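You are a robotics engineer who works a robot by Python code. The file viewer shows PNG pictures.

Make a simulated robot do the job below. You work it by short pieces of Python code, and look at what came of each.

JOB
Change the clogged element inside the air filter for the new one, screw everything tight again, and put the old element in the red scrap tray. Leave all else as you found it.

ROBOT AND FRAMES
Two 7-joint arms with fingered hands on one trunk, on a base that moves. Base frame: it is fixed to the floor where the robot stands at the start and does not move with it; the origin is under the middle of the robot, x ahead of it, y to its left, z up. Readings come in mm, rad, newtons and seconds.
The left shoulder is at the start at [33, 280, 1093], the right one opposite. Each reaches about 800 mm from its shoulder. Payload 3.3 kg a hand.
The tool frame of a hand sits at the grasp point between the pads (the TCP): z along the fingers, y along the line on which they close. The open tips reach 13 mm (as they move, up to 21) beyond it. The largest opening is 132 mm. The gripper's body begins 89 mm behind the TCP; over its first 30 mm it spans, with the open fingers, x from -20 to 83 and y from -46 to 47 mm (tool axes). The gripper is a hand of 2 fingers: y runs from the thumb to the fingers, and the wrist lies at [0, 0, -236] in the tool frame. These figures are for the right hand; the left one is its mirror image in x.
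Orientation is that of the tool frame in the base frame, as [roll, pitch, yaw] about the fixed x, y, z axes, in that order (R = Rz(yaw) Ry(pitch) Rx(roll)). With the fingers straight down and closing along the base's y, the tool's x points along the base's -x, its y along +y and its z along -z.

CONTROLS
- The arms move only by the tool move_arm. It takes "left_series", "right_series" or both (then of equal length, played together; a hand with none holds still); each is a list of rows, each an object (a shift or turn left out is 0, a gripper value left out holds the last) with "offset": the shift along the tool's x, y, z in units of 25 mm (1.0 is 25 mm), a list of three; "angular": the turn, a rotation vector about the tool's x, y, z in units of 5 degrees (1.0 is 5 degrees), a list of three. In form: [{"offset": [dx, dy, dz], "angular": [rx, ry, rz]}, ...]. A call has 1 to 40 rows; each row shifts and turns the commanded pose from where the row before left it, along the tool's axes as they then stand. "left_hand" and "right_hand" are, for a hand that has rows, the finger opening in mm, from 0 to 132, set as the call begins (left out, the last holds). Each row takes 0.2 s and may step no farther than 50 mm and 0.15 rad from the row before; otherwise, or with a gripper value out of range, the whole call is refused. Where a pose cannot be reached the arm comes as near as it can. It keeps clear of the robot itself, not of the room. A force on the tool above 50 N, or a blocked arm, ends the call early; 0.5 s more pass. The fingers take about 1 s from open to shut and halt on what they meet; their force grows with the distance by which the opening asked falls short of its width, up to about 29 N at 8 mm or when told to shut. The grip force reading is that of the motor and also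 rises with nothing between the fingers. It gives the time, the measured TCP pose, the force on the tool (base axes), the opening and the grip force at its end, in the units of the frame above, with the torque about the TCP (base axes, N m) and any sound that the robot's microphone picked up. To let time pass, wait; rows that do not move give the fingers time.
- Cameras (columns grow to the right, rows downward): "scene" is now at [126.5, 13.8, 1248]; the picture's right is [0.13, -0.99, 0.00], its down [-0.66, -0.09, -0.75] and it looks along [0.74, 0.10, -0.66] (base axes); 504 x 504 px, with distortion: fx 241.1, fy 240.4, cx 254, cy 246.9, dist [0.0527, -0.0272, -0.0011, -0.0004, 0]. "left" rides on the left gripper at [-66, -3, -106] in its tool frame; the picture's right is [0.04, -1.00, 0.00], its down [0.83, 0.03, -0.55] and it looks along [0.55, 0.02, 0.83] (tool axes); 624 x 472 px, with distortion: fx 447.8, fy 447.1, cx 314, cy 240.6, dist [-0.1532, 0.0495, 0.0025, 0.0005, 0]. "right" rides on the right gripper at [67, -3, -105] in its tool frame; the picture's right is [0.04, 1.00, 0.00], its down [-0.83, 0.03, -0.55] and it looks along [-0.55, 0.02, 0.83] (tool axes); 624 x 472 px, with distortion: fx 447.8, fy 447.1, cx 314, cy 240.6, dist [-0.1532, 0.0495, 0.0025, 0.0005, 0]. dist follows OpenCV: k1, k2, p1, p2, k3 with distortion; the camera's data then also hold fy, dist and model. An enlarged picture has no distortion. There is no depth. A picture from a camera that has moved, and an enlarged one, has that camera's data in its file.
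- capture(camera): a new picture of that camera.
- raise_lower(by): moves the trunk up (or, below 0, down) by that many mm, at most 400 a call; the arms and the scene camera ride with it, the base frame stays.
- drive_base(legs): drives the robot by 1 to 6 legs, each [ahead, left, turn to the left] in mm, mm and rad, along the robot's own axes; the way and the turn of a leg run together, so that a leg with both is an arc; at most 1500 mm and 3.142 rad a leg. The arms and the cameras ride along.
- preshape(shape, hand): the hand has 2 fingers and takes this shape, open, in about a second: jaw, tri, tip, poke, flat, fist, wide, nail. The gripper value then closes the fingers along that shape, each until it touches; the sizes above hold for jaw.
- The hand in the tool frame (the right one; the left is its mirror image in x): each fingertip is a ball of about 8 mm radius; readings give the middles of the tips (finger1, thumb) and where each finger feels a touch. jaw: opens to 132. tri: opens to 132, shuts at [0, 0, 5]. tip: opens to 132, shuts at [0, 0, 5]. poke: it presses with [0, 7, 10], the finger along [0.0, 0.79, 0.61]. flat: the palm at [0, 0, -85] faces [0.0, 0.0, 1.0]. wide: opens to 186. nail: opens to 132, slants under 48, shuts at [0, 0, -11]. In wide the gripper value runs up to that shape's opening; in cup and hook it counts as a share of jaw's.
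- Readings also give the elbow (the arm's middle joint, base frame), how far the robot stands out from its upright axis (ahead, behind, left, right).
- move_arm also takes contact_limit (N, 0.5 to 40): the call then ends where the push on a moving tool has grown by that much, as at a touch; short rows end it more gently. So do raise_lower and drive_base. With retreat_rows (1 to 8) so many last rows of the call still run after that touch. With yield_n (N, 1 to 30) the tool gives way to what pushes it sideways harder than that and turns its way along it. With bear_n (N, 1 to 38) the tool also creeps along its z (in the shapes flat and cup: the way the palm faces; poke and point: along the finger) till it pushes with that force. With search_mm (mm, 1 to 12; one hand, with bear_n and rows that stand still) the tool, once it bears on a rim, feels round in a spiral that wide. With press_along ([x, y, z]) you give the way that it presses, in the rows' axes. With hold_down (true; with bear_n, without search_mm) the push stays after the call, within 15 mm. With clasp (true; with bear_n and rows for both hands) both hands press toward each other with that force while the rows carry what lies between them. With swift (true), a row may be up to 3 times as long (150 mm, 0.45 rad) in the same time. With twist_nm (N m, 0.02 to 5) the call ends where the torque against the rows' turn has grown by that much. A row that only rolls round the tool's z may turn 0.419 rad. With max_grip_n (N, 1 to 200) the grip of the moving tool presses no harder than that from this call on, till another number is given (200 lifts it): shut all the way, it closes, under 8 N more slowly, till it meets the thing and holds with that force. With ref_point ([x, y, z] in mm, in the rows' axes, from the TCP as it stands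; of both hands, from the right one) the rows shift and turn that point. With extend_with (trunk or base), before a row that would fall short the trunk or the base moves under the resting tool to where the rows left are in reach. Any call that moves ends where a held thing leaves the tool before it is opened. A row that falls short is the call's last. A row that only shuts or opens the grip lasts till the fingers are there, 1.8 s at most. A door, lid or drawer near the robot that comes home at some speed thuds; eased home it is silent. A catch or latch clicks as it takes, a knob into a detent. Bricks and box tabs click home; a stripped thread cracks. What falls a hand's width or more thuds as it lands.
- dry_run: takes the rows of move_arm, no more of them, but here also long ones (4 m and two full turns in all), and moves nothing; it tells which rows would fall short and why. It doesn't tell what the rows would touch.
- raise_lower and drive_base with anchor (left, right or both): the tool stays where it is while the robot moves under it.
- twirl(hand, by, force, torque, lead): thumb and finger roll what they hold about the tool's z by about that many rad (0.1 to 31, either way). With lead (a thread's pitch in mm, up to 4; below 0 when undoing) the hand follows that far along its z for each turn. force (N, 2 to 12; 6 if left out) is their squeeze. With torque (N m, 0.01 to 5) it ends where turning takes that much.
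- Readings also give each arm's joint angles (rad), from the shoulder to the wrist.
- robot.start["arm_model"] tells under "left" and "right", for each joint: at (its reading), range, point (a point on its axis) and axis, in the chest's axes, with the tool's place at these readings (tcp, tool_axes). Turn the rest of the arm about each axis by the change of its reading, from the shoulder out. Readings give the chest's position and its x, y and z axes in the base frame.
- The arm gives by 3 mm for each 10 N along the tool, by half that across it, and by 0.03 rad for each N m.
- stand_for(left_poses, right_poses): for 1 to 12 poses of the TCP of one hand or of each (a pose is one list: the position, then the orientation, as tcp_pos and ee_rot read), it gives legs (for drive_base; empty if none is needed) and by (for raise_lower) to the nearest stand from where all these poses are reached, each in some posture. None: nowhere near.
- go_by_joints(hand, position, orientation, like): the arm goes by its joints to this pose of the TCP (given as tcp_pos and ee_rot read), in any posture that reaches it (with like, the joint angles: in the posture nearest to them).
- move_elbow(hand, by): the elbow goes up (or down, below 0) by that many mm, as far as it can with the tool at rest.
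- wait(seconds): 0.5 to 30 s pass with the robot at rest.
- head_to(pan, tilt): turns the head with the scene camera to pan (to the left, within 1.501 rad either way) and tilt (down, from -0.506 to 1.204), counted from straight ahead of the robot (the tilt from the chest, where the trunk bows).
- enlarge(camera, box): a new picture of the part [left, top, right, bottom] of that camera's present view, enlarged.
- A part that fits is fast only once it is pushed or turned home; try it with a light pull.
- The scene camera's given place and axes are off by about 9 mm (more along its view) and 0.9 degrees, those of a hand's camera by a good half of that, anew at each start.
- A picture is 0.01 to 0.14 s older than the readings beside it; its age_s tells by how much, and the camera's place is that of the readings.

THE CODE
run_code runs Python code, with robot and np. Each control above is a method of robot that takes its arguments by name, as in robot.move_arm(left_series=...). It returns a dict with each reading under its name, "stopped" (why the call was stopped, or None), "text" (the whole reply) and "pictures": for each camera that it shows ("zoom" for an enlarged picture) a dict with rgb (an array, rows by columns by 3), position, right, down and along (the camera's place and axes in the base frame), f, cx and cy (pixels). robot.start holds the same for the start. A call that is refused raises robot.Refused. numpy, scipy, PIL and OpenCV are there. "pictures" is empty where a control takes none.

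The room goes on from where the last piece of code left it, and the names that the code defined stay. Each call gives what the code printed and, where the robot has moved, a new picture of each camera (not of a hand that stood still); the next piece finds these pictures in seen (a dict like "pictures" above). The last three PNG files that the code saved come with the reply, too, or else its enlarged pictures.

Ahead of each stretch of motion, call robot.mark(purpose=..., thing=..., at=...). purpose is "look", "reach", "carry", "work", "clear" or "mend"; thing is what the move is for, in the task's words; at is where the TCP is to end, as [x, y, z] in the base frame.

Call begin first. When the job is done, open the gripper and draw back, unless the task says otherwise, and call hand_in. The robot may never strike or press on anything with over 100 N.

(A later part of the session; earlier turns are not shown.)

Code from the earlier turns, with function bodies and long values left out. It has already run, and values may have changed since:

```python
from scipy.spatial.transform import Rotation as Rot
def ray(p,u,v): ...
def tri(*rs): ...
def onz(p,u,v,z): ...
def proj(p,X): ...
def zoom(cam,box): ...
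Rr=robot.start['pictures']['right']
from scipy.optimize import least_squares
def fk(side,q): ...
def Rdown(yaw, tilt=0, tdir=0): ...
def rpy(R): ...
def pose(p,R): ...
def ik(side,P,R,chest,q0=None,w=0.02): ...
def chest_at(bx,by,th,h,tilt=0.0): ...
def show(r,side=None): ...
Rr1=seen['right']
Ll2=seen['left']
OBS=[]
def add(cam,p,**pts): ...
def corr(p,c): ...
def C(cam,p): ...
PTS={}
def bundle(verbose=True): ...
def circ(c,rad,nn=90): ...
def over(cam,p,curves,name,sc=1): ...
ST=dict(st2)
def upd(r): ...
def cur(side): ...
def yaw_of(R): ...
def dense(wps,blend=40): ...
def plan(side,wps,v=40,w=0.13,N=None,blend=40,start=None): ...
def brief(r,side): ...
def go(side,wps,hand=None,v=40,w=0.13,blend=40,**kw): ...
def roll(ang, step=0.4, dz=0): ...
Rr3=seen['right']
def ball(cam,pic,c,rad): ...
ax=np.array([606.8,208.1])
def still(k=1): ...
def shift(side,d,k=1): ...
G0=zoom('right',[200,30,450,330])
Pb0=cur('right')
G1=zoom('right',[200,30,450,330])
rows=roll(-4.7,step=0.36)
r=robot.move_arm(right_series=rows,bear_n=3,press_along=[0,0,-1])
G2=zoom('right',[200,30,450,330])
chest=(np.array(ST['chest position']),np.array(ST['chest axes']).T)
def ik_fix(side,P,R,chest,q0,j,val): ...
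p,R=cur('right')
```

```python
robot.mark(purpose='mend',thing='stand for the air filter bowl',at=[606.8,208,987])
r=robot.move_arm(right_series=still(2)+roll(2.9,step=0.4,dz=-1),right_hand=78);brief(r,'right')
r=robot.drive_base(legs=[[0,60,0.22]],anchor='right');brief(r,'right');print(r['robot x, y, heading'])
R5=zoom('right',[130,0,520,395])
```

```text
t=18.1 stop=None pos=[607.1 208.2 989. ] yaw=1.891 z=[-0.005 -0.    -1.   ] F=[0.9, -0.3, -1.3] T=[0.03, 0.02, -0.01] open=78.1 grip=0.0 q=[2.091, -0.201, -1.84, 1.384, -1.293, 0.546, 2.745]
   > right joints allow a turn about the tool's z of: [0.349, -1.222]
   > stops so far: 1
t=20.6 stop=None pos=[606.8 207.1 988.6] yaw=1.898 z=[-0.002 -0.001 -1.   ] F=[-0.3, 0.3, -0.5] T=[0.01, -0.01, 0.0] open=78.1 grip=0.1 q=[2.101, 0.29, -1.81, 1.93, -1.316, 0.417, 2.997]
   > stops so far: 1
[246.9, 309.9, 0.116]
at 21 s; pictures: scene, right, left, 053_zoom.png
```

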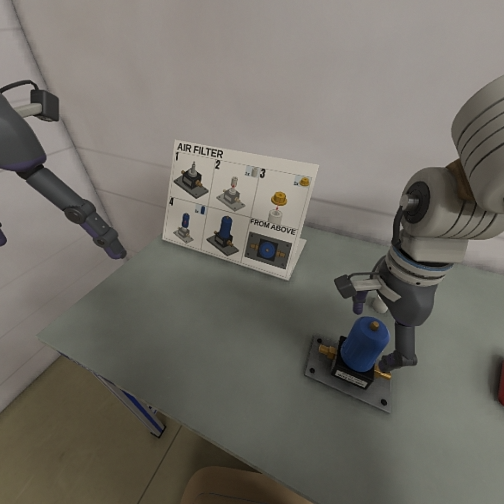

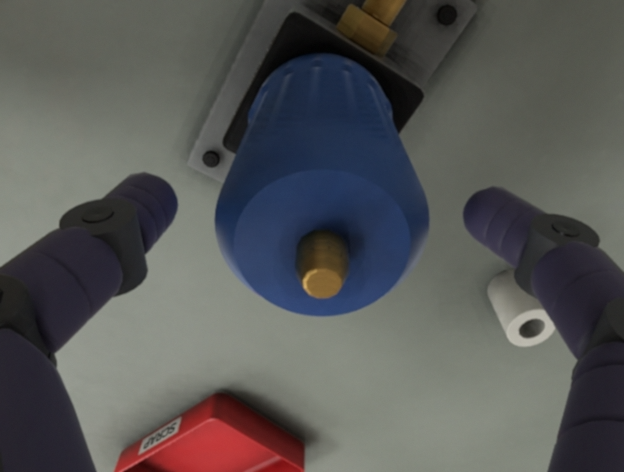

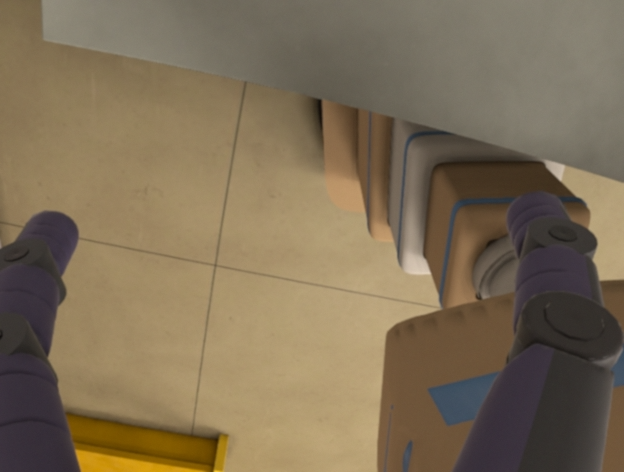

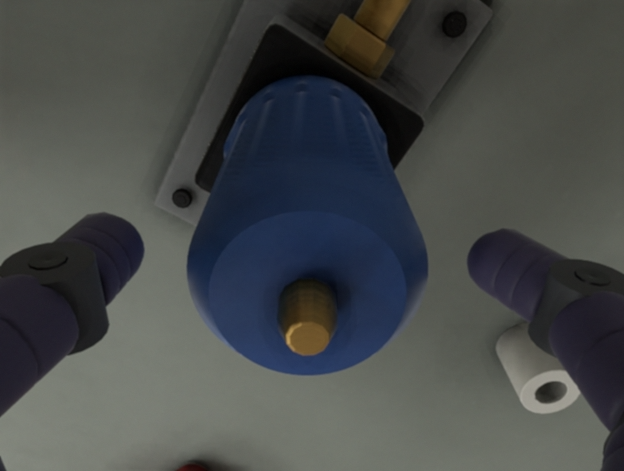

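```python
q=C('right',R5)
print(onz(q,308,338,1019.7),onz(q,182.5,198,864),onz(q,454.5,24,863.5),onz(q,551,392,896))
q=C('right',G0);print('ref',onz(q,308,414,1018.7),onz(q,139,219,864),Pb0[0])
q=C('right',G1);print('ref',onz(q,308,412,1019),onz(q,92,38,864),onz(q,499,179,864))
q=C('right',G2);print('ref',onz(q,310,415,1019.7))
print(robot.dry_run(right_series=roll(-5.7,step=0.36))['text'])
```

```text
[ 606.4  208.6 1019.7] [564.1 152.2 864. ] [649.  265.3 863.5] [778.9 130.5 896. ]
ref [ 603.6  209.1 1018.7] [561.7 152.5 864. ] [606.7 207.6 986.1]
ref [ 606.   207.9 1019. ] [564.2 151.7 864. ] [648.7 264.7 864. ]
ref [ 608.2  209.4 1019.7]
every row is in reach
right fingertips at the last pose, as now bent (base frame): [[654.0, 196.0, 983.0], [561.0, 220.0, 984.0]]
at 21 s; pictures: scene
```

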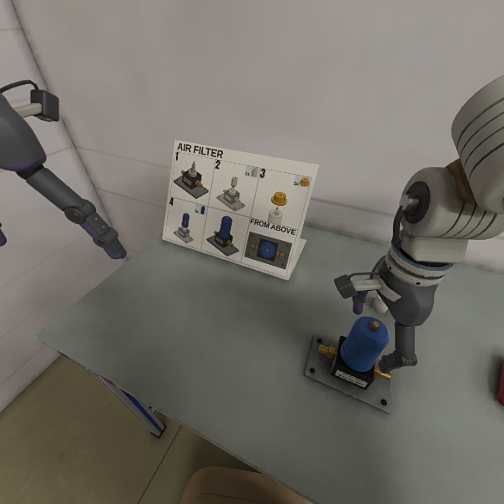

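```python
robot.mark(purpose='work',thing='air filter bowl',at=[606.8,208,990])
r=robot.move_arm(right_series=still(1),right_hand=30);brief(r,'right')
r=robot.move_arm(right_series=roll(-5.7,step=0.36),bear_n=3,press_along=[0,0,-1]);brief(r,'right')
G3=zoom('right',[200,30,450,330]);zoom('scene',[300,300,400,420]);
```

```text
t=22.1 stop=None pos=[606.3 207.1 988.1] yaw=1.900 z=[-0.004 -0.001 -1.   ] F=[-1.2, 0.5, 0.1] T=[-0.01, 0.01, 0.03] open=45.9 grip=28.9 q=[2.1, 0.29, -1.81, 1.929, -1.314, 0.417, 2.995]
   > left_mean force: [0.03, 0.01, 0.09]
   > right_mean force: [-0.85, -0.17, 0.0]
   > right_touch: [[-0.1, 26.8, 4.6], [0.6, -26.9, 4.3]]
   > right joints allow a turn about the tool's z of: [0.0, -6.109]
   > stops so far: 1
t=26.0 stop=None pos=[604.4 207.6 990.8] yaw=1.321 z=[-0.004 -0.003 -1.   ] F=[-3.1, 1.2, -3.8] T=[0.0, -0.05, -0.07] open=45.6 grip=29.2 q=[2.36, 0.192, -2.168, 1.969, -0.899, 0.538, -2.615]
   > right_touch: [[0.2, 27.1, 4.4], [0.3, -25.4, 3.3]]
   > right joints allow a turn about the tool's z of: [5.76, -0.349]
   > stops so far: 1
at 26 s; pictures: scene, right, 059_zoom.png, 060_zoom.png
```

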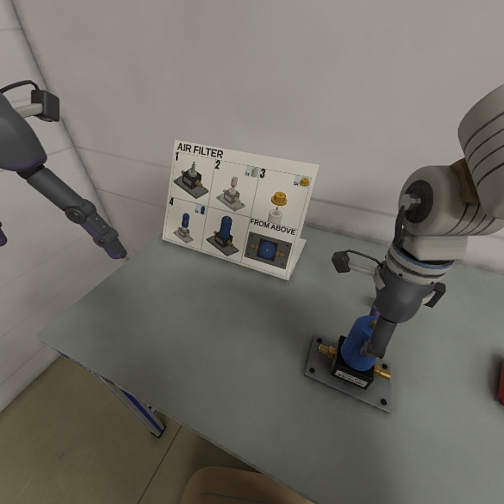

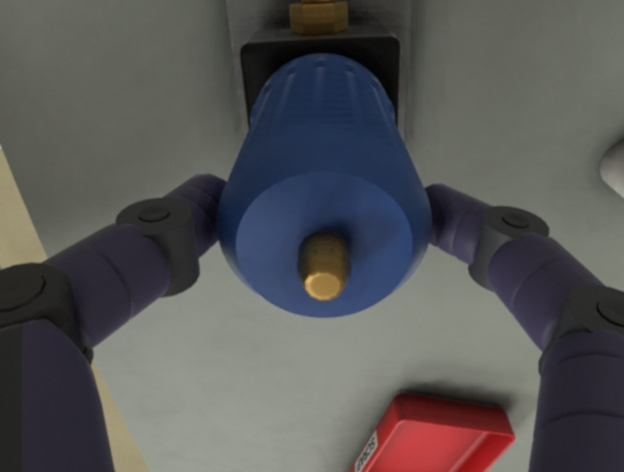

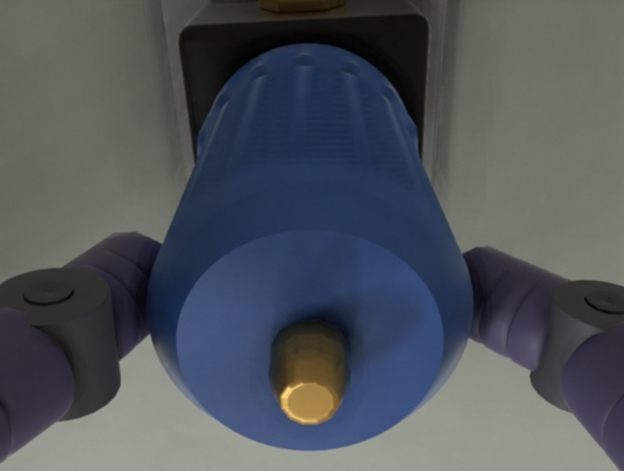

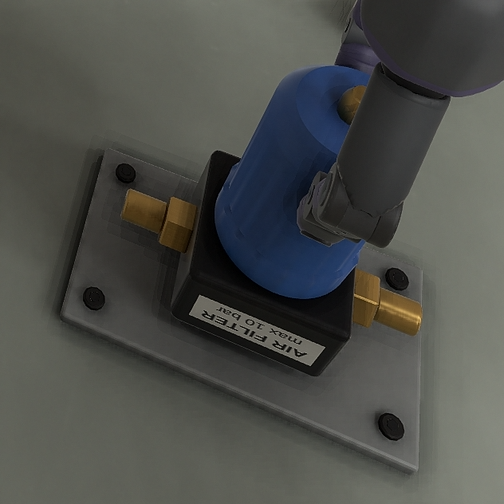

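```python
turned=[2.92,5.7]
r=robot.move_arm(right_series=still(1)+roll(5.7,step=0.41,dz=1.5),right_hand=72);brief(r,'right')
r=robot.move_arm(right_series=still(1),right_hand=30);brief(r,'right')
r=robot.move_arm(right_series=roll(-5.7,step=0.36),bear_n=3,press_along=[0,0,-1]);brief(r,'right')
G4=zoom('right',[200,30,450,330]);zoom('scene',[300,300,400,420]);
```

```text
t=30.6 stop=None pos=[606.6 207.5 989.8] yaw=1.896 z=[ 0.001  0.005 -1.   ] F=[-0.3, 0.0, 0.3] T=[-0.03, -0.01, 0.01] open=73.1 grip=0.1 q=[2.159, 0.279, -1.883, 1.939, -1.232, 0.443, 3.016]
   > right joints allow a turn about the tool's z of: [0.0, -6.109]
   > stops so far: 1
t=31.8 stop=None pos=[606.8 207.1 988.2] yaw=1.901 z=[ 0.001  0.004 -1.   ] F=[-0.7, -1.3, 0.9] T=[-0.02, -0.02, 0.02] open=45.3 grip=28.7 q=[2.157, 0.281, -1.883, 1.941, -1.23, 0.442, 3.012]
   > left_mean force: [-0.15, 0.14, -0.03]
   > right_mean force: [-0.77, 0.01, 0.26]
   > right_touch: [[-0.3, 25.2, 5.4], [0.2, -26.8, 3.9]]
   > right joints allow a turn about the tool's z of: [0.0, -6.109]
   > stops so far: 1
t=35.6 stop=None pos=[606.4 208.5 992. ] yaw=1.315 z=[ 0.002 -0.003 -1.   ] F=[-2.1, 2.2, -4.0] T=[0.0, -0.08, -0.06] open=45.0 grip=29.0 q=[2.423, 0.154, -2.255, 1.981, -0.782, 0.557, -2.574]
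   > right_touch: [[0.1, 26.3, 4.8], [0.0, -25.5, 4.3]]
   > right joints allow a turn about the tool's z of: [5.76, -0.524]
   > stops so far: 1
at 36 s; pictures: scene, 065_zoom.png, 066_zoom.png
```

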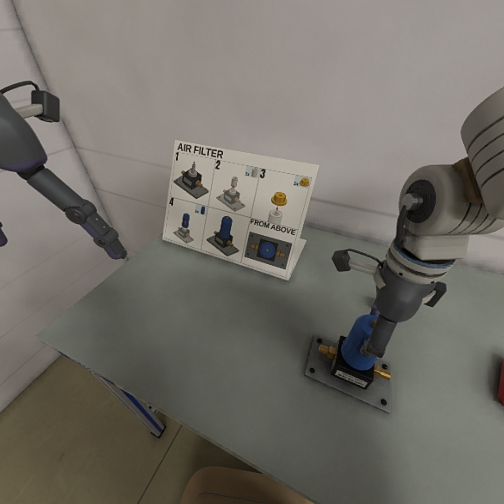

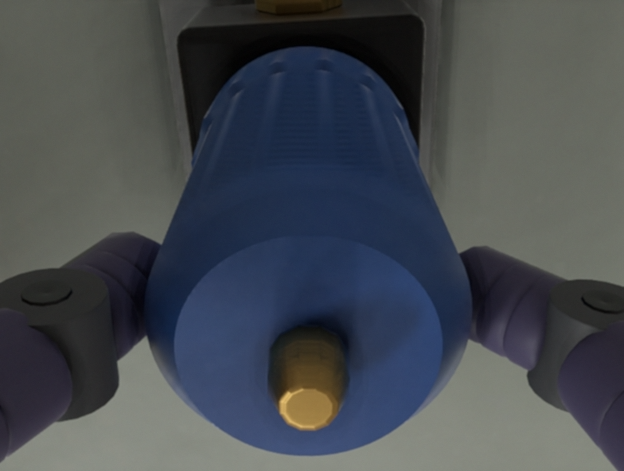

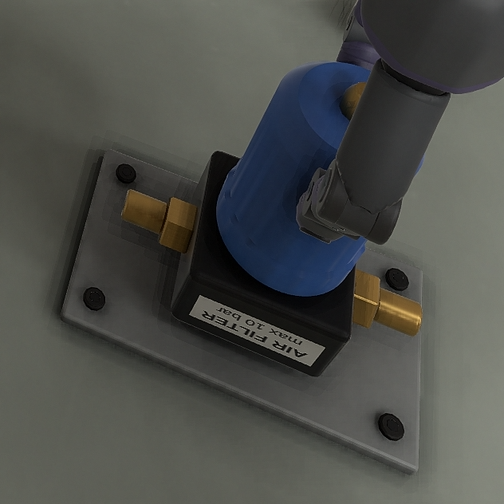

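```python
turned.append(5.7)
r=robot.move_arm(right_series=still(1)+roll(5.7,step=0.41,dz=1.0),right_hand=72);brief(r,'right')
r=robot.move_arm(right_series=still(1),right_hand=30);brief(r,'right')
r=robot.move_arm(right_series=roll(-5.7,step=0.36),bear_n=3,press_along=[0,0,-1]);brief(r,'right')
G5=zoom('right',[200,30,450,330]);zoom('scene',[300,280,420,420]);
```

```text
t=41.0 stop=None pos=[606.7 208.8 991.9] yaw=1.892 z=[-0.001 -0.003 -1.   ] F=[-0.4, -0.4, 0.8] T=[0.0, 0.04, 0.02] open=73.1 grip=0.1 q=[2.176, 0.271, -1.892, 1.934, -1.227, 0.463, 3.019]
   > right joints allow a turn about the tool's z of: [0.0, -6.109]
   > stops so far: 1
t=42.2 stop=None pos=[607.2 207.  991.6] yaw=1.897 z=[-0.003 -0.004 -1.   ] F=[-2.4, -1.7, -0.1] T=[-0.03, 0.01, -0.03] open=45.6 grip=28.5 q=[2.175, 0.271, -1.894, 1.932, -1.227, 0.463, 3.012]
   > left_mean force: [0.05, 0.01, 0.01]
   > right_mean force: [-0.72, -0.58, 0.23]
   > right_touch: [[0.0, 26.7, 4.8], [-0.4, -26.0, 3.4]]
   > right joints allow a turn about the tool's z of: [0.0, -6.109]
   > stops so far: 1
t=46.1 stop=None pos=[606.5 208.9 996.1] yaw=1.315 z=[ 0.001 -0.    -1.   ] F=[-0.2, 1.2, -1.2] T=[0.01, 0.01, -0.02] open=45.3 grip=29.4 q=[2.447, 0.148, -2.269, 1.981, -0.761, 0.574, -2.569]
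   > right_touch: [[0.8, 27.0, 5.7], [0.1, -26.3, 3.9]]
   > right joints allow a turn about the tool's z of: [5.76, -0.524]
   > stops so far: 1
at 46 s; pictures: scene, right, 071_zoom.png, 072_zoom.png
```

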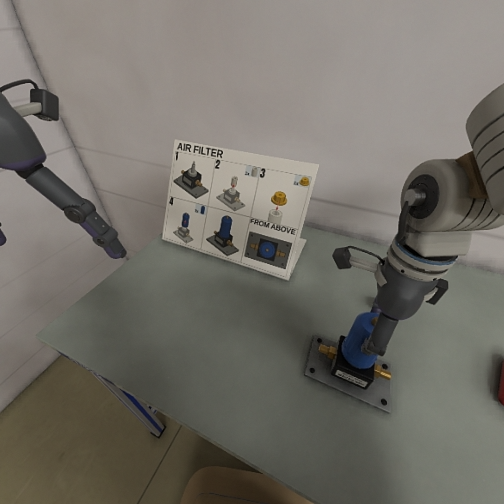

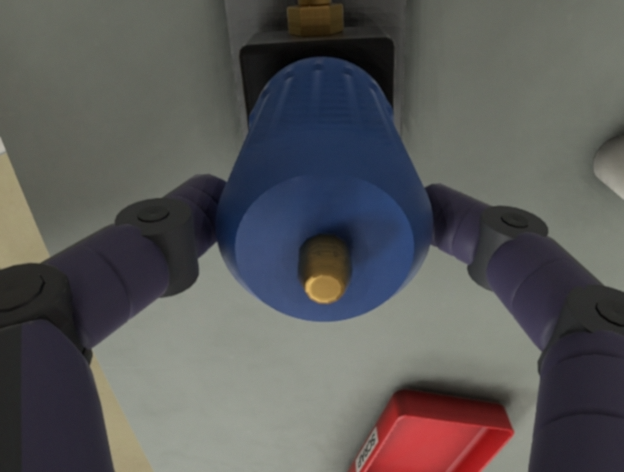

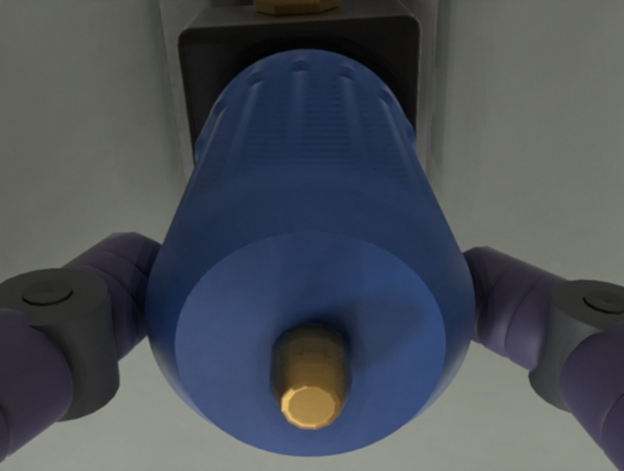

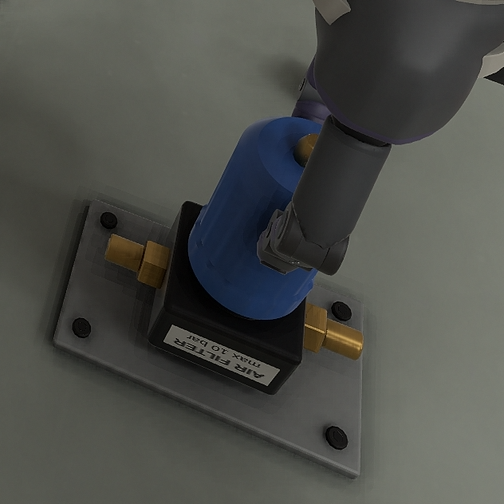

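```python
turned.append(5.7);Pfree=cur('right')
add('right',Rr1,tFR=(152,347),tFL=(262,389),tNL=(299,342),tNR=(178,292))
add('right',Rr3,tFR=(215,471),tFL=(312,420),tNL=(235,368),tNR=(139,430))
add('right',Rr,tFR=(125,413),tFL=(254,457),tNL=(294,413),tNR=(148,362))
for k in('tFR','tFL','tNL','tNR'): print(k,tri(*[ray(C(o[0],o[1]),*o[3]) for o in OBS if o[2]==k]))
OBS[:]=[o for o in OBS if not o[2].startswith('t')]
robot.mark(purpose='carry',thing='air filter bowl',at=[570,30,926])
r=robot.move_arm(right_series=shift('right',(0,0,15),4),contact_limit=6);brief(r,'right')
```

```text
tFR (array([ 644.1, -235. ,  880. ]), [1.0, 1.1, 0.5])
tFL (array([710.6, -95.5, 882.7]), [1.2, 0.2, 1.2])
tNL (array([620.2, -49. , 882.5]), [1.5, 0.3, 1.5])
tNR (array([ 551.1, -188.6,  881.7]), [2.2, 0.9, 2.9])
t=48.1 stop=None pos=[ 607.6  207.4 1011.7] yaw=1.311 z=[ 0.002  0.002 -1.   ] F=[0.0, 0.1, -1.4] T=[0.0, 0.02, 0.01] open=45.3 grip=28.7 q=[2.48, 0.155, -2.257, 1.965, -0.775, 0.621, -2.578]
   > right_touch: [[0.2, 27.1, 4.7], [-0.2, -25.6, 3.3]]
   > right joints allow a turn about the tool's z of: [5.76, -0.524]
   > stops so far: 1
at 48 s; pictures: scene, right
```

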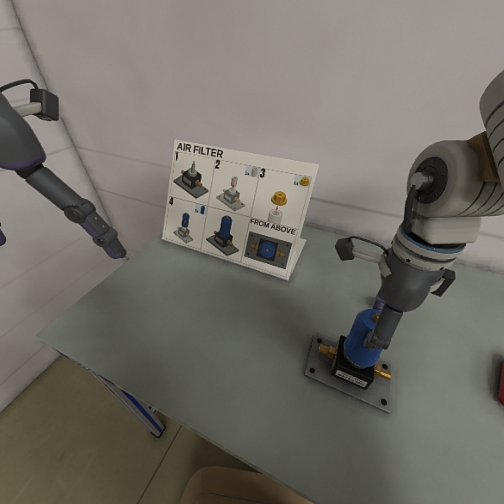

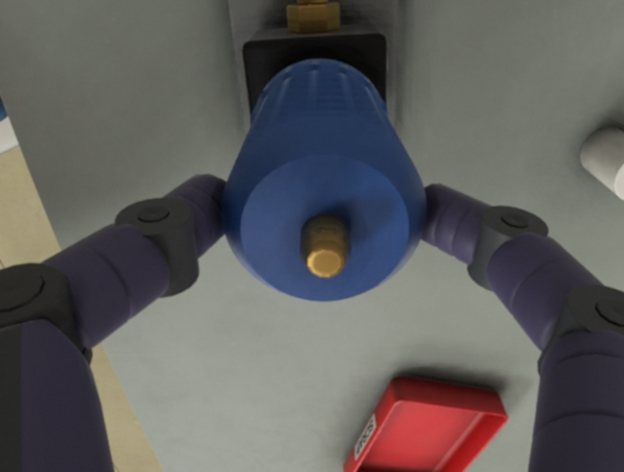

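```python
print(r['text'])
G6=zoom('right',[200,30,450,330]);zoom('scene',[300,280,420,420]);
for k in range(2):
    pc=robot.capture(camera='right')['pictures']['right']
print(pc['age_s'])
```

```text
time: 48.1
left_tcp_pos: [516.9, 615.0, 1160.0]
left_ee_rot: [-3.139, 0.0, -3.024]
left_force: [0.5, 0.6, -0.3]
left_ft_torque: [-0.02, 0.0, -0.01]
left_opening: 131.8
left_gripper_force: 0.1
left_shape: jaw
left_fingertips: [[-0.6, 73.5, 4.8], [0.0, -75.3, 5.5]]
left_joint angles: [2.796, 0.56, -2.117, 1.93, -1.464, 0.962, -2.007]
left_elbow: [329.9, 734.3, 1426.1]
right_tcp_pos: [607.6, 207.4, 1011.7]
right_ee_rot: [3.14, -0.002, 1.311]
right_force: [0.0, 0.1, -1.4]
right_ft_torque: [0.0, 0.02, 0.01]
right_opening: 45.3
right_gripper_force: 28.7
right_shape: jaw
right_fingertips: [[0.5, 31.4, 5.4], [-0.2, -30.5, 4.4]]
right_touch: [[0.2, 27.1, 4.7], [-0.2, -25.6, 3.3]]
right_joint angles: [2.48, 0.155, -2.257, 1.965, -0.775, 0.621, -2.578]
right_elbow: [504.4, 29.6, 1405.5]
right joints allow a turn about the tool's z of: [5.76, -0.524]
trunk travel left (down, up): [-474.0, 286.0]
robot x, y, heading: [246.9, 309.7, 0.116]
stands out: [412.0, 303.0, 486.0, 371.0]
chest position: [256.2, 308.1, 1190.6]
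chest axes: [[0.9927, 0.1165, -0.0296], [-0.1166, 0.9932, -0.0006], [0.0293, 0.0041, 0.9996]]
head pan, tilt: [0.133, 0.719]
stops so far: 1
0.05
at 48 s; pictures: 076_zoom.png, 077_zoom.png
```

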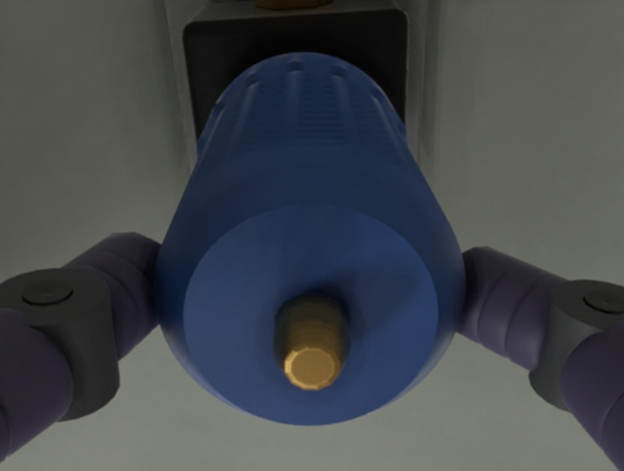

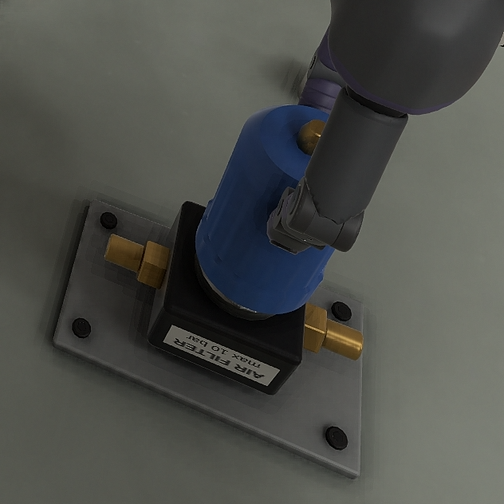

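```python
def toolcam(pic,pose_):
    q=C('right',pic);p,R=pose_
    t=dict(q);t['position']=R.T@(q['position']-p)
    for k in('right','down','along'):t[k]=R.T@q[k]
    return t
TC=toolcam(G6,cur('right'));print(TC['position'],TC['along'],G6['f'],G6['cx'],G6['cy'])
def circ3(c,a,rad,nn=180):
    a=a/np.linalg.norm(a);u=np.cross(a,[0,1,0.]);u/=np.linalg.norm(u);w=np.cross(a,u)
    t=np.linspace(0,2*np.pi,nn);return c+rad*(np.outer(np.cos(t),u)+np.outer(np.sin(t),w))
def bowl_pred(x,dims):
    c=x[:3];a=np.array([x[3],x[4],1.]);a/=np.linalg.norm(a)
    rt,hn,hb=dims
    top=proj(TC,circ3(c,a,rt));bot=proj(TC,circ3(c+a*hb,a,27.5));nip=proj(TC,c-a*hn)[0]
    i=bot[:,1].argmin()
    return np.r_[nip,top[:,0].min(),top[:,0].max(),top[:,1].min(),bot[i,1],(bot[:,0].min()+bot[:,0].max())/2]
m0=np.array([308,414,176,441,242,52,307.]);m5=np.array([308,406,176,445,232,49,305.]);m6=np.array([310,365,184,437,205,52,301.])
s=least_squares(lambda y:bowl_pred(np.r_[y[:3],0,0],(y[3],y[4],92))-m0,[0,0,-22,19.5,12]);print('G0',s.x.round(1),s.fun.round(1))
dims=(s.x[3],s.x[4],92)
for m in(m0,m5,m6):
    s=least_squares(lambda y:bowl_pred(y,dims)-m,[0,0,-22,0,0]);print(s.x.round(3),s.fun.round(1))
```

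```text
[  58.78616656   -3.83259668 -103.41538456] [-0.544943    0.01370942  0.83836101] 673.3 294.2 334.1
G0 [ -0.5  -0.2 -19.9  20.   12.2] [ 0.7 -0.  -0.1 -0.   0.   0.  -1.2]
[-4.8800e-01 -1.7700e-01 -1.9925e+01  0.0000e+00  4.0000e-03] [ 0.2 -0.  -0.1 -0.1  0.  -0.   0.1]
[ 1.1910e+00 -1.1300e-01 -2.0472e+01 -1.0000e-02 -1.0000e-03] [ 1.9  0.3 -1.  -1.4 -0.3  0.   0.6]
[  1.578   0.02  -12.235  -0.04   -0.013] [ 1.5  1.  -0.3 -1.7 -1.1  0.   0.5]
at 48 s; pictures: none, as the robot has not moved
```

```python
p,R=cur('right')
r=go('right',[((606.8,208.2,1050),R)],v=14)
G7=zoom('right',[200,30,450,330]);zoom('scene',[300,280,420,420]);
```

```text
t=49.4 stop=None pos=[ 606.9  209.4 1049.6] yaw=1.311 z=[ 0.002  0.002 -1.   ] F=[-0.3, -0.1, -1.3] T=[0.02, 0.05, 0.0] open=45.3 grip=29.5 q=[2.564, 0.166, -2.229, 1.927, -0.81, 0.74, -2.606]
   > right_touch: [[-0.2, 27.2, 4.9], [-0.2, -26.8, 4.4]]
   > right joints allow a turn about the tool's z of: [5.76, -0.524]
   > stops so far: 1
at 49 s; pictures: scene, right, 081_zoom.png, 082_zoom.png
```

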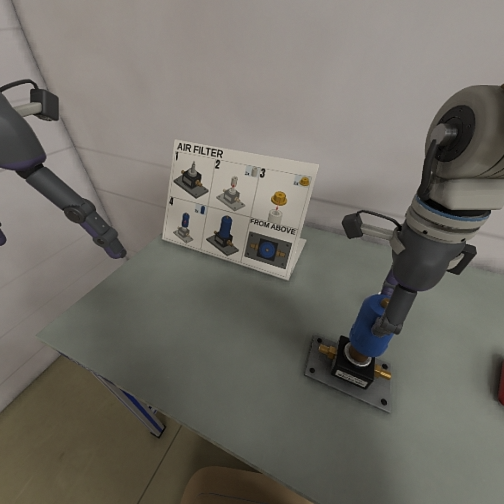

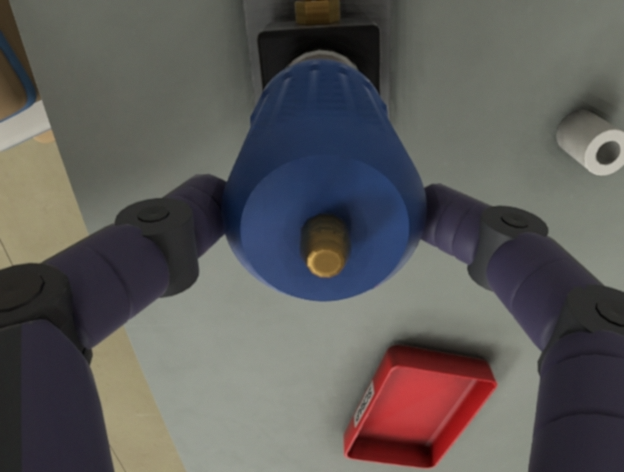

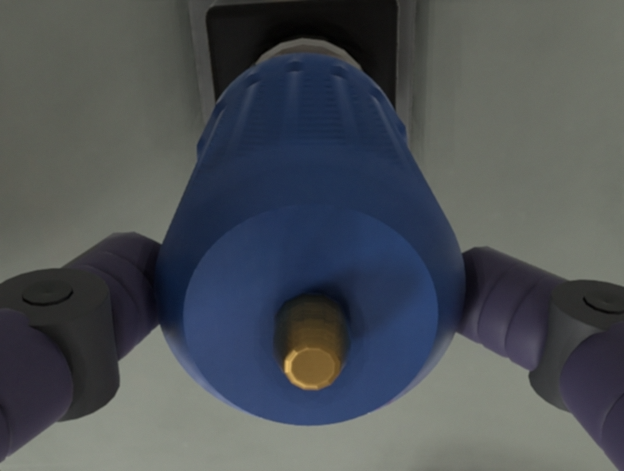

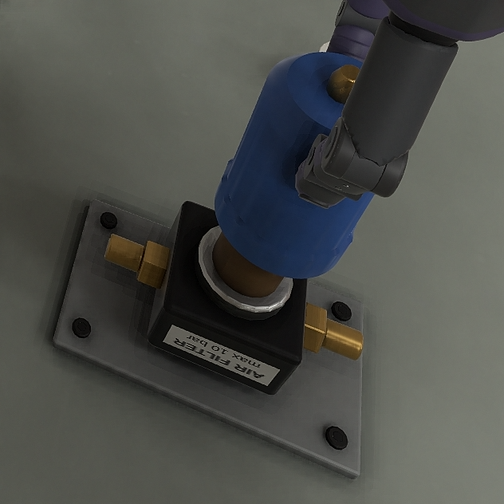

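```python
def align(R,a):
    # turn R as little as possible so that the tool-frame direction a points straight down
    v=R@(np.array(a)/np.linalg.norm(a));c=np.cross(v,[0,0,-1.]);return Rot.from_rotvec(c).as_matrix()@R
BOWL=np.array([700,15.]);Yb=-0.3
Rb=align(Rdown(Yb),(-0.04,-0.013,1))
p,R=cur('right')
wps=[((607,208,1098),R,14),((660,100,1098),Rdown(0.5),40),((*BOWL,1050),Rb,50),((*BOWL,952),Rb)]
rows=plan('right',wps,v=32)
print(len(rows),robot.dry_run(right_series=rows)['text'])
robot.mark(purpose='carry',thing='air filter bowl',at=[700,15,937])
r=robot.move_arm(right_series=rows);brief(r,'right')
r=robot.move_arm(right_series=shift('right',(0,0,-24),10),contact_limit=3);brief(r,'right')
zoom('scene',[300,290,420,410]);
```

```text
18 every row is in reach
right fingertips at the last pose, as now bent (base frame): [[691.0, -15.0, 948.0], [709.0, 45.0, 948.0]]
t=54.2 stop=None pos=[700.5  16.2 953. ] yaw=-0.295 z=[ 0.03  -0.023 -0.999] F=[-0.4, -0.5, -1.3] T=[-0.02, -0.01, 0.03] open=45.3 grip=28.8 q=[2.197, 0.658, -2.29, 1.74, -1.18, 0.363, -1.74]
   > right_touch: [[-0.1, 26.8, 5.2], [-0.4, -26.3, 3.9]]
   > right joints allow a turn about the tool's z of: [4.712, -1.222]
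   > stops so far: 1
t=56.9 stop=stopped in row 10 (right hand): the force on the tool changed by as much as was asked; the commanded pose now lies on the row's line, as far along as the tool got pos=[699.6  16.7 929.9] yaw=-0.296 z=[ 0.03  -0.022 -0.999] F=[0.1, 0.3, -1.2] T=[-0.01, 0.01, 0.02] open=45.8 grip=28.9 q=[2.122, 0.681, -2.255, 1.74, -1.18, 0.3, -1.744]
   > right_touch: [[1.2, 26.2, 4.5], [0.3, -24.8, 3.8]]
   > right joints allow a turn about the tool's z of: [4.712, -1.222]
   > stops so far: 1
   > stopped in row 10 (right hand): the force on the tool changed by as much as was asked; the commanded pose now lies on the row's line, as far along as the tool got
at 57 s; pictures: scene, right, 087_zoom.png
```

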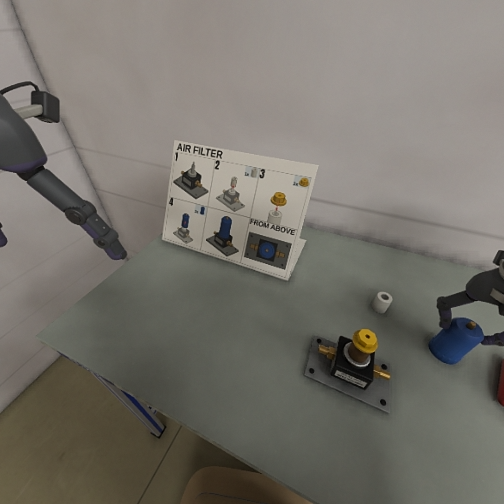

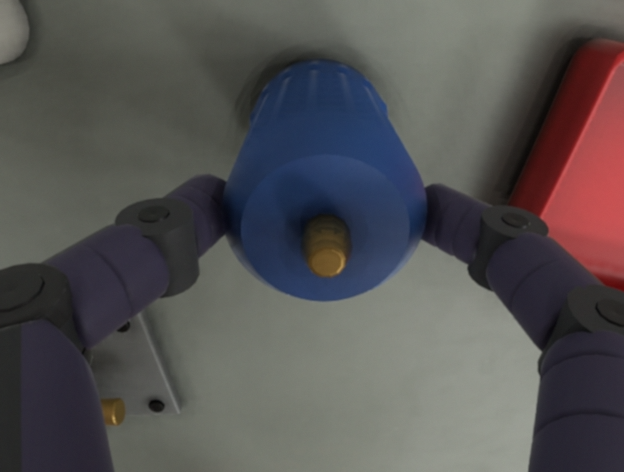

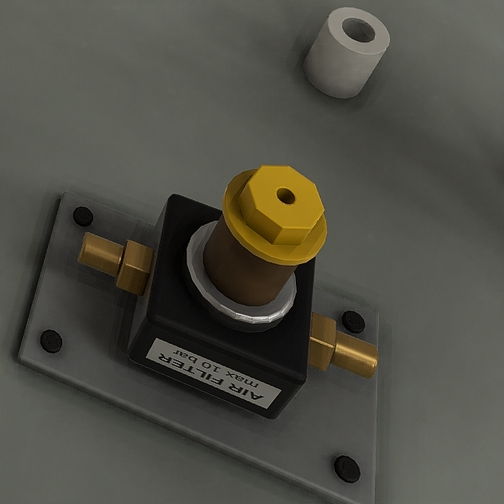

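```python
Pbowl=cur('right')
S6=zoom('scene',[330,315,400,385]);G8=zoom('right',[200,30,450,330])
q=C('scene',S6)
print(onz(q,0,0,0))
```

```text
[1359.6   86.4    0. ]
at 57 s; pictures: 089_zoom.png, 090_zoom.png
```

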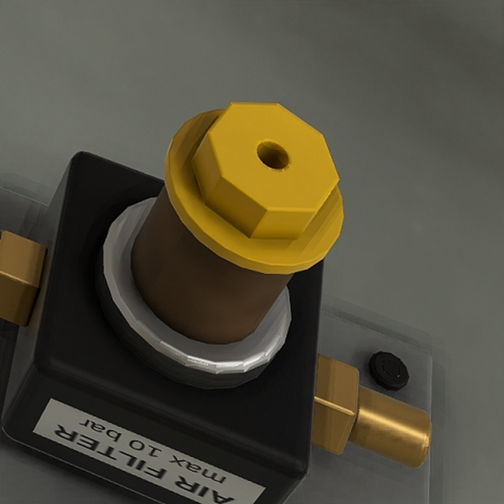

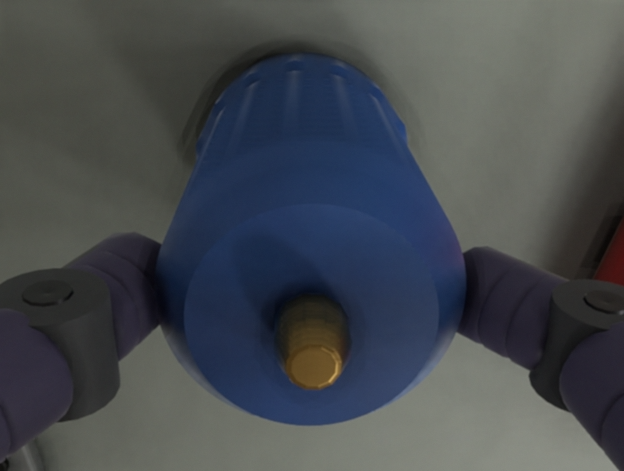

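```python
def on_axis(q,u,v,axy):
    o,d=ray(q,u,v);t=((np.array(axy)-o[:2])@d[:2])/(d[:2]@d[:2]);return (o+t*d).round(1)
print('FR',onz(q,389.5,369.5,864),PTS['FR'].round(1))
dFR=onz(q,389.5,369.5,864)[:2]-PTS['FR'][:2]
h=on_axis(q,274,155,ax+dFR);print('hole',h)
V=np.array([onz(q,*uv,h[2]) for uv in[(231,101),(279,103),(323,134),(339,177),(317,207),(265,208),(219,175),(207,132)]])
c=V.mean(0);print(c,np.linalg.norm(V-c,axis=1).round(1),np.degrees(np.arctan2(*(V-c)[:,1::-1].T)).round(0))
o,d=ray(q,256,236);print('flange top z',on_axis(q,256,236,V[5][:2]),on_axis(q,301,238,V[4][:2]))
cc=c[:2]
over('scene',S6,[circ((*cc,h[2]-14),20),circ((*cc,h[2]-17),20),circ((*cc,h[2]-57),15.5),circ((*cc,h[2]-57),20),circ((*cc,h[2]),3.4)],'a.png',2)
```

```text
FR [629.6 141.6 864. ] [629.4 141.4 864.2]
hole [607.1 208.4 983.9]
[607.275  208.7625 983.9   ] [13.9 13.9 14.1 14.  13.6 14.  14.5 14. ] [  35.  -11.  -55.  -98. -142.  169.  125.   82.]
flange top z [592.8 210.2 973.2] [596.3 199.8 971. ]
at 57 s; pictures: a.png
```

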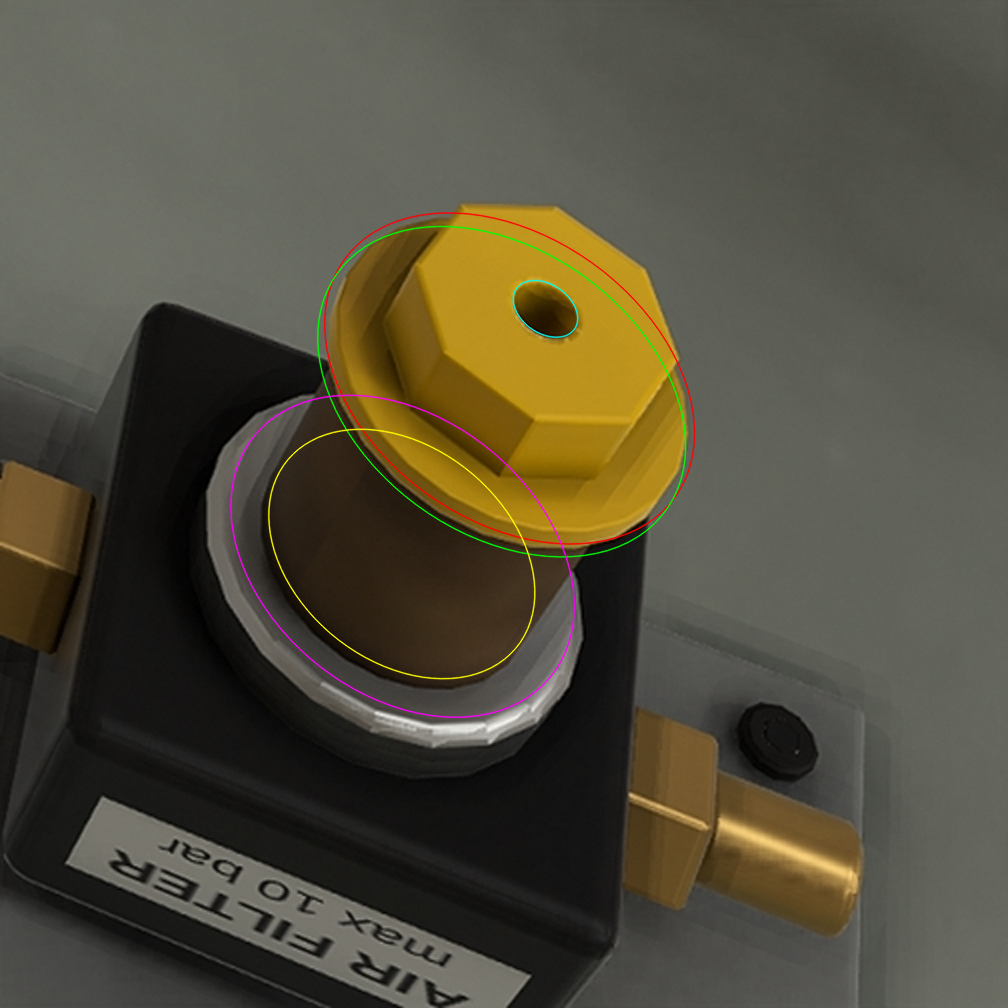

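```python
robot.mark(purpose='clear',thing='air filter bowl',at=[700,16,1000])
r=robot.preshape(shape='tip',hand='right');brief(r,'right')
B0=zoom('right',[200,30,450,330]);PB0=cur('right')
Yn=np.radians(237.5)
robot.mark(purpose='reach',thing='nut on the old element',at=[607,208,984])
p,R=cur('right')
r=go('right',[((p[0],p[1],1015),Rdown(-0.45),30),((*ax,1045),Rdown(Yn+0.15),40),((*ax,1005),Rdown(Yn))],hand=100,v=36)
N0=zoom('right',[220,60,420,260])
```

```text
t=57.8 stop=None pos=[699.8  16.6 929.8] yaw=-0.295 z=[ 0.03  -0.023 -0.999] F=[-0.5, 0.2, 0.8] T=[-0.01, -0.01, -0.05] open=118.8 grip=0.0 q=[2.122, 0.679, -2.255, 1.74, -1.18, 0.3, -1.744]
   > stops so far: 1
t=62.5 stop=None pos=[ 606.1  207.3 1005.9] yaw=-2.146 z=[ 0.009 -0.004 -1.   ] F=[0.0, -0.1, -0.3] T=[0.02, 0.02, 0.01] open=98.8 grip=0.0 q=[2.232, 0.265, -1.918, 1.943, -1.194, 0.499, 0.785]
   > right joints allow a turn about the tool's z of: [2.269, -4.014]
   > stops so far: 1
at 62 s; pictures: scene, right, 092_zoom.png, 094_zoom.png
```

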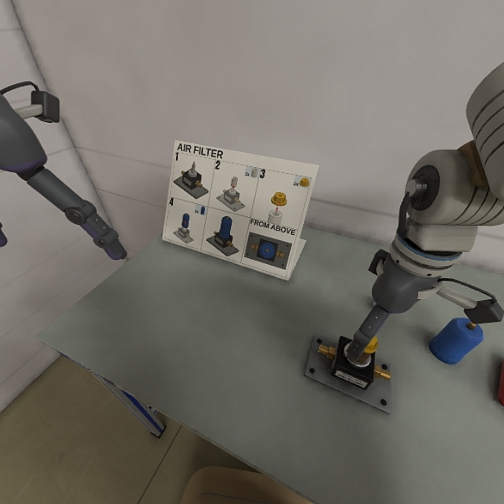

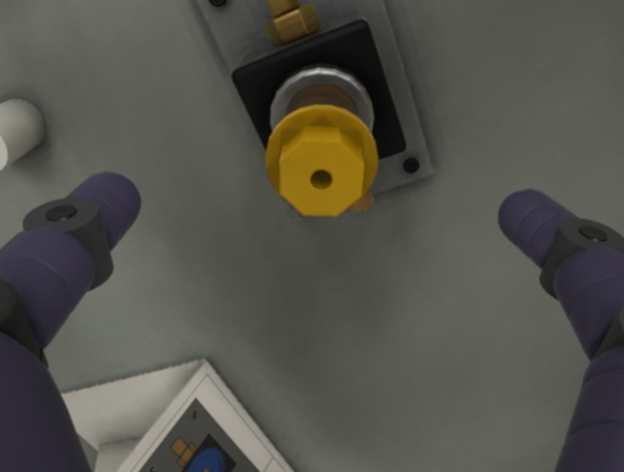

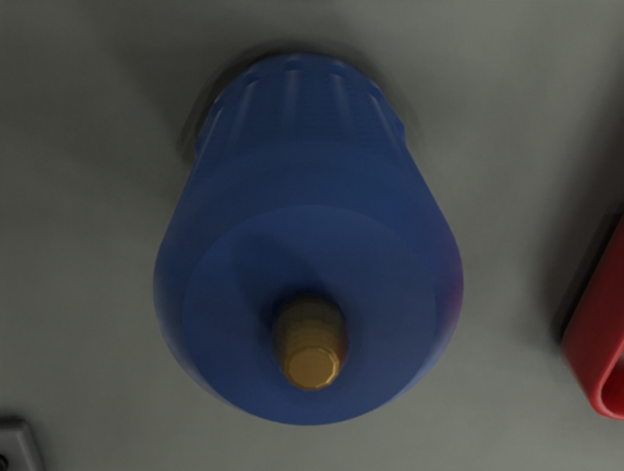

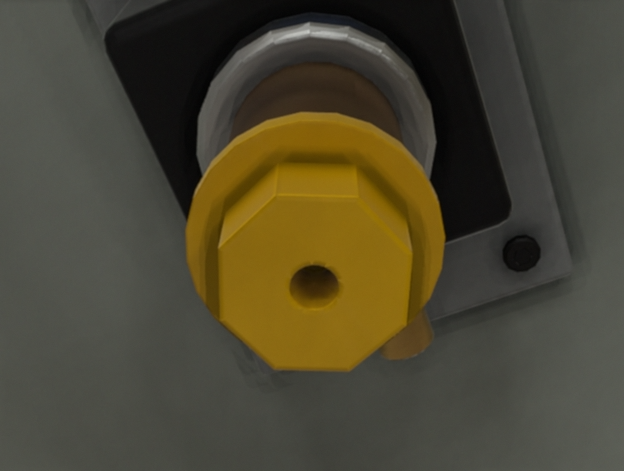

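```python
q=C('right',N0)
print('NL',onz(q,521.5,253,864),PTS['NL'].round(1))
h=on_axis(q,314.5,286,ax);print(h)
for z in (982,984,986):
    V=np.array([onz(q,*uv,z) for uv in[(277,196),(358,197),(412,250),(408,323),(350,371),(278,369),(220,319),(221,247)]])
    c=V.mean(0);print(c.round(1),np.linalg.norm(V-c,axis=1).mean().round(2),np.degrees(np.arctan2(*(V-c)[:,1::-1].T)).round(0))
print(on_axis(q,280,164,V[0][:2]),on_axis(q,357,165,V[1][:2]))
over('right',N0,[circ((*h[:2],h[2]-12),19),circ((*h[:2],h[2]-59),15.5),circ((*h[:2],h[2]-59),22),circ(h,3.4)],'a.png',2)
print(robot.dry_run(right_series=still(1))['text'],ST['right_fingertips'])
```

```text
NL [585.5 275.3 864. ] [585.  275.9 863.9]
[607.3 207.8 985.1]
[608.  209.2 982. ] 13.94 [ -99. -144.  173.  127.   80.   38.  -10.  -55.]
[607.6 208.4 984. ] 13.73 [ -99. -144.  172.  127.   81.   37.  -10.  -55.]
[607.1 207.5 986. ] 13.5 [ -99. -144.  173.  127.   81.   38.   -9.  -55.]
[605.  194.4 973.8] [596.1 199.7 973.9]
every row is in reach
right fingertips at the last pose, as now bent (base frame): [[558.0, 238.0, 1000.0], [657.0, 175.0, 1000.0]] [[0.2, 57.3, 3.9], [0.0, -59.0, 4.8]]
at 62 s; pictures: scene, a.png
```

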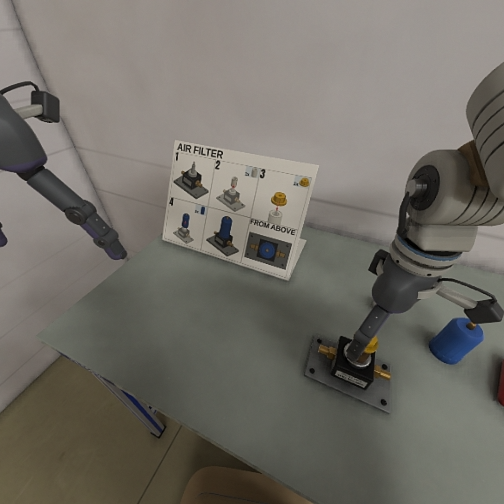

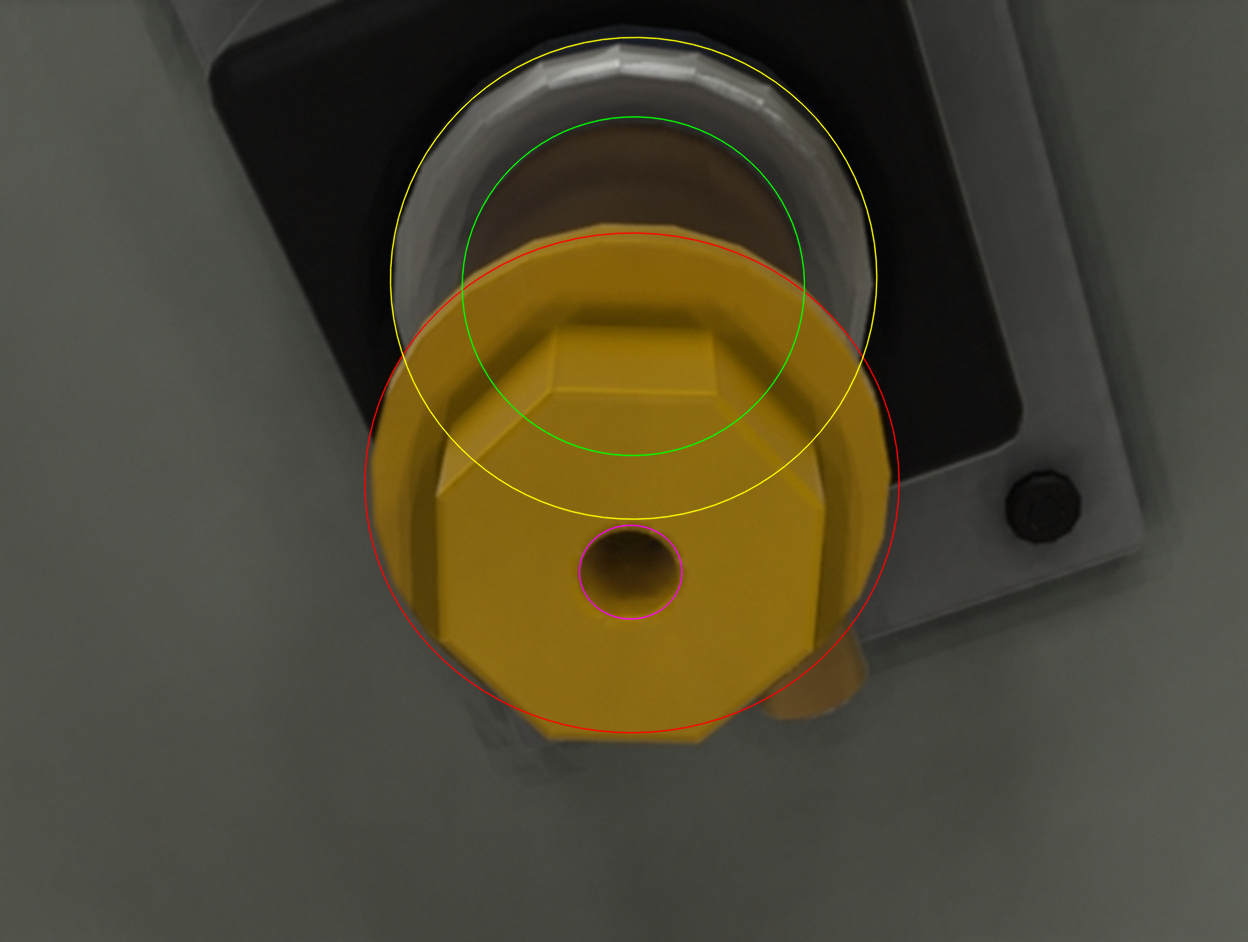

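```python
r=robot.move_arm(right_series=shift('right',(1.2,1.0,-14),3)+shift('right',(0,0,-9.5),3),right_hand=38);brief(r,'right')
r=robot.move_arm(right_series=still(1),right_hand=15,max_grip_n=8);brief(r,'right');print(r['right_fingertips'])
N1=zoom('right',[200,110,440,330]);zoom('scene',[330,310,400,380]);
```

```text
t=64.2 stop=None pos=[607.3 208.5 982.3] yaw=-2.144 z=[ 0.007 -0.002 -1.   ] F=[-1.7, 1.6, -1.2] T=[0.01, 0.0, 0.0] open=33.0 grip=0.1 q=[2.175, 0.26, -1.939, 1.951, -1.173, 0.433, 0.792]
   > right_touch: [[-0.2, 12.8, 4.0], -]
   > right joints allow a turn about the tool's z of: [2.269, -4.014]
   > stops so far: 1
t=65.6 stop=None pos=[608.  208.1 981.6] yaw=-2.144 z=[ 0.007 -0.002 -1.   ] F=[-0.6, -0.1, 1.0] T=[0.04, 0.05, 0.01] open=23.7 grip=8.2 q=[2.175, 0.262, -1.941, 1.95, -1.173, 0.431, 0.792]
   > left_mean force: [0.04, 0.21, -0.2]
   > right_mean force: [-0.22, 0.28, 0.07]
   > right_touch: [[-0.8, 15.0, 7.2], [-0.8, -13.1, 4.0]]
   > right joints allow a turn about the tool's z of: [2.269, -4.014]
   > stops so far: 1
[[-1.0, 20.1, 5.6], [0.0, -18.2, 4.0]]
at 66 s; pictures: scene, right, 100_zoom.png, 101_zoom.png
```

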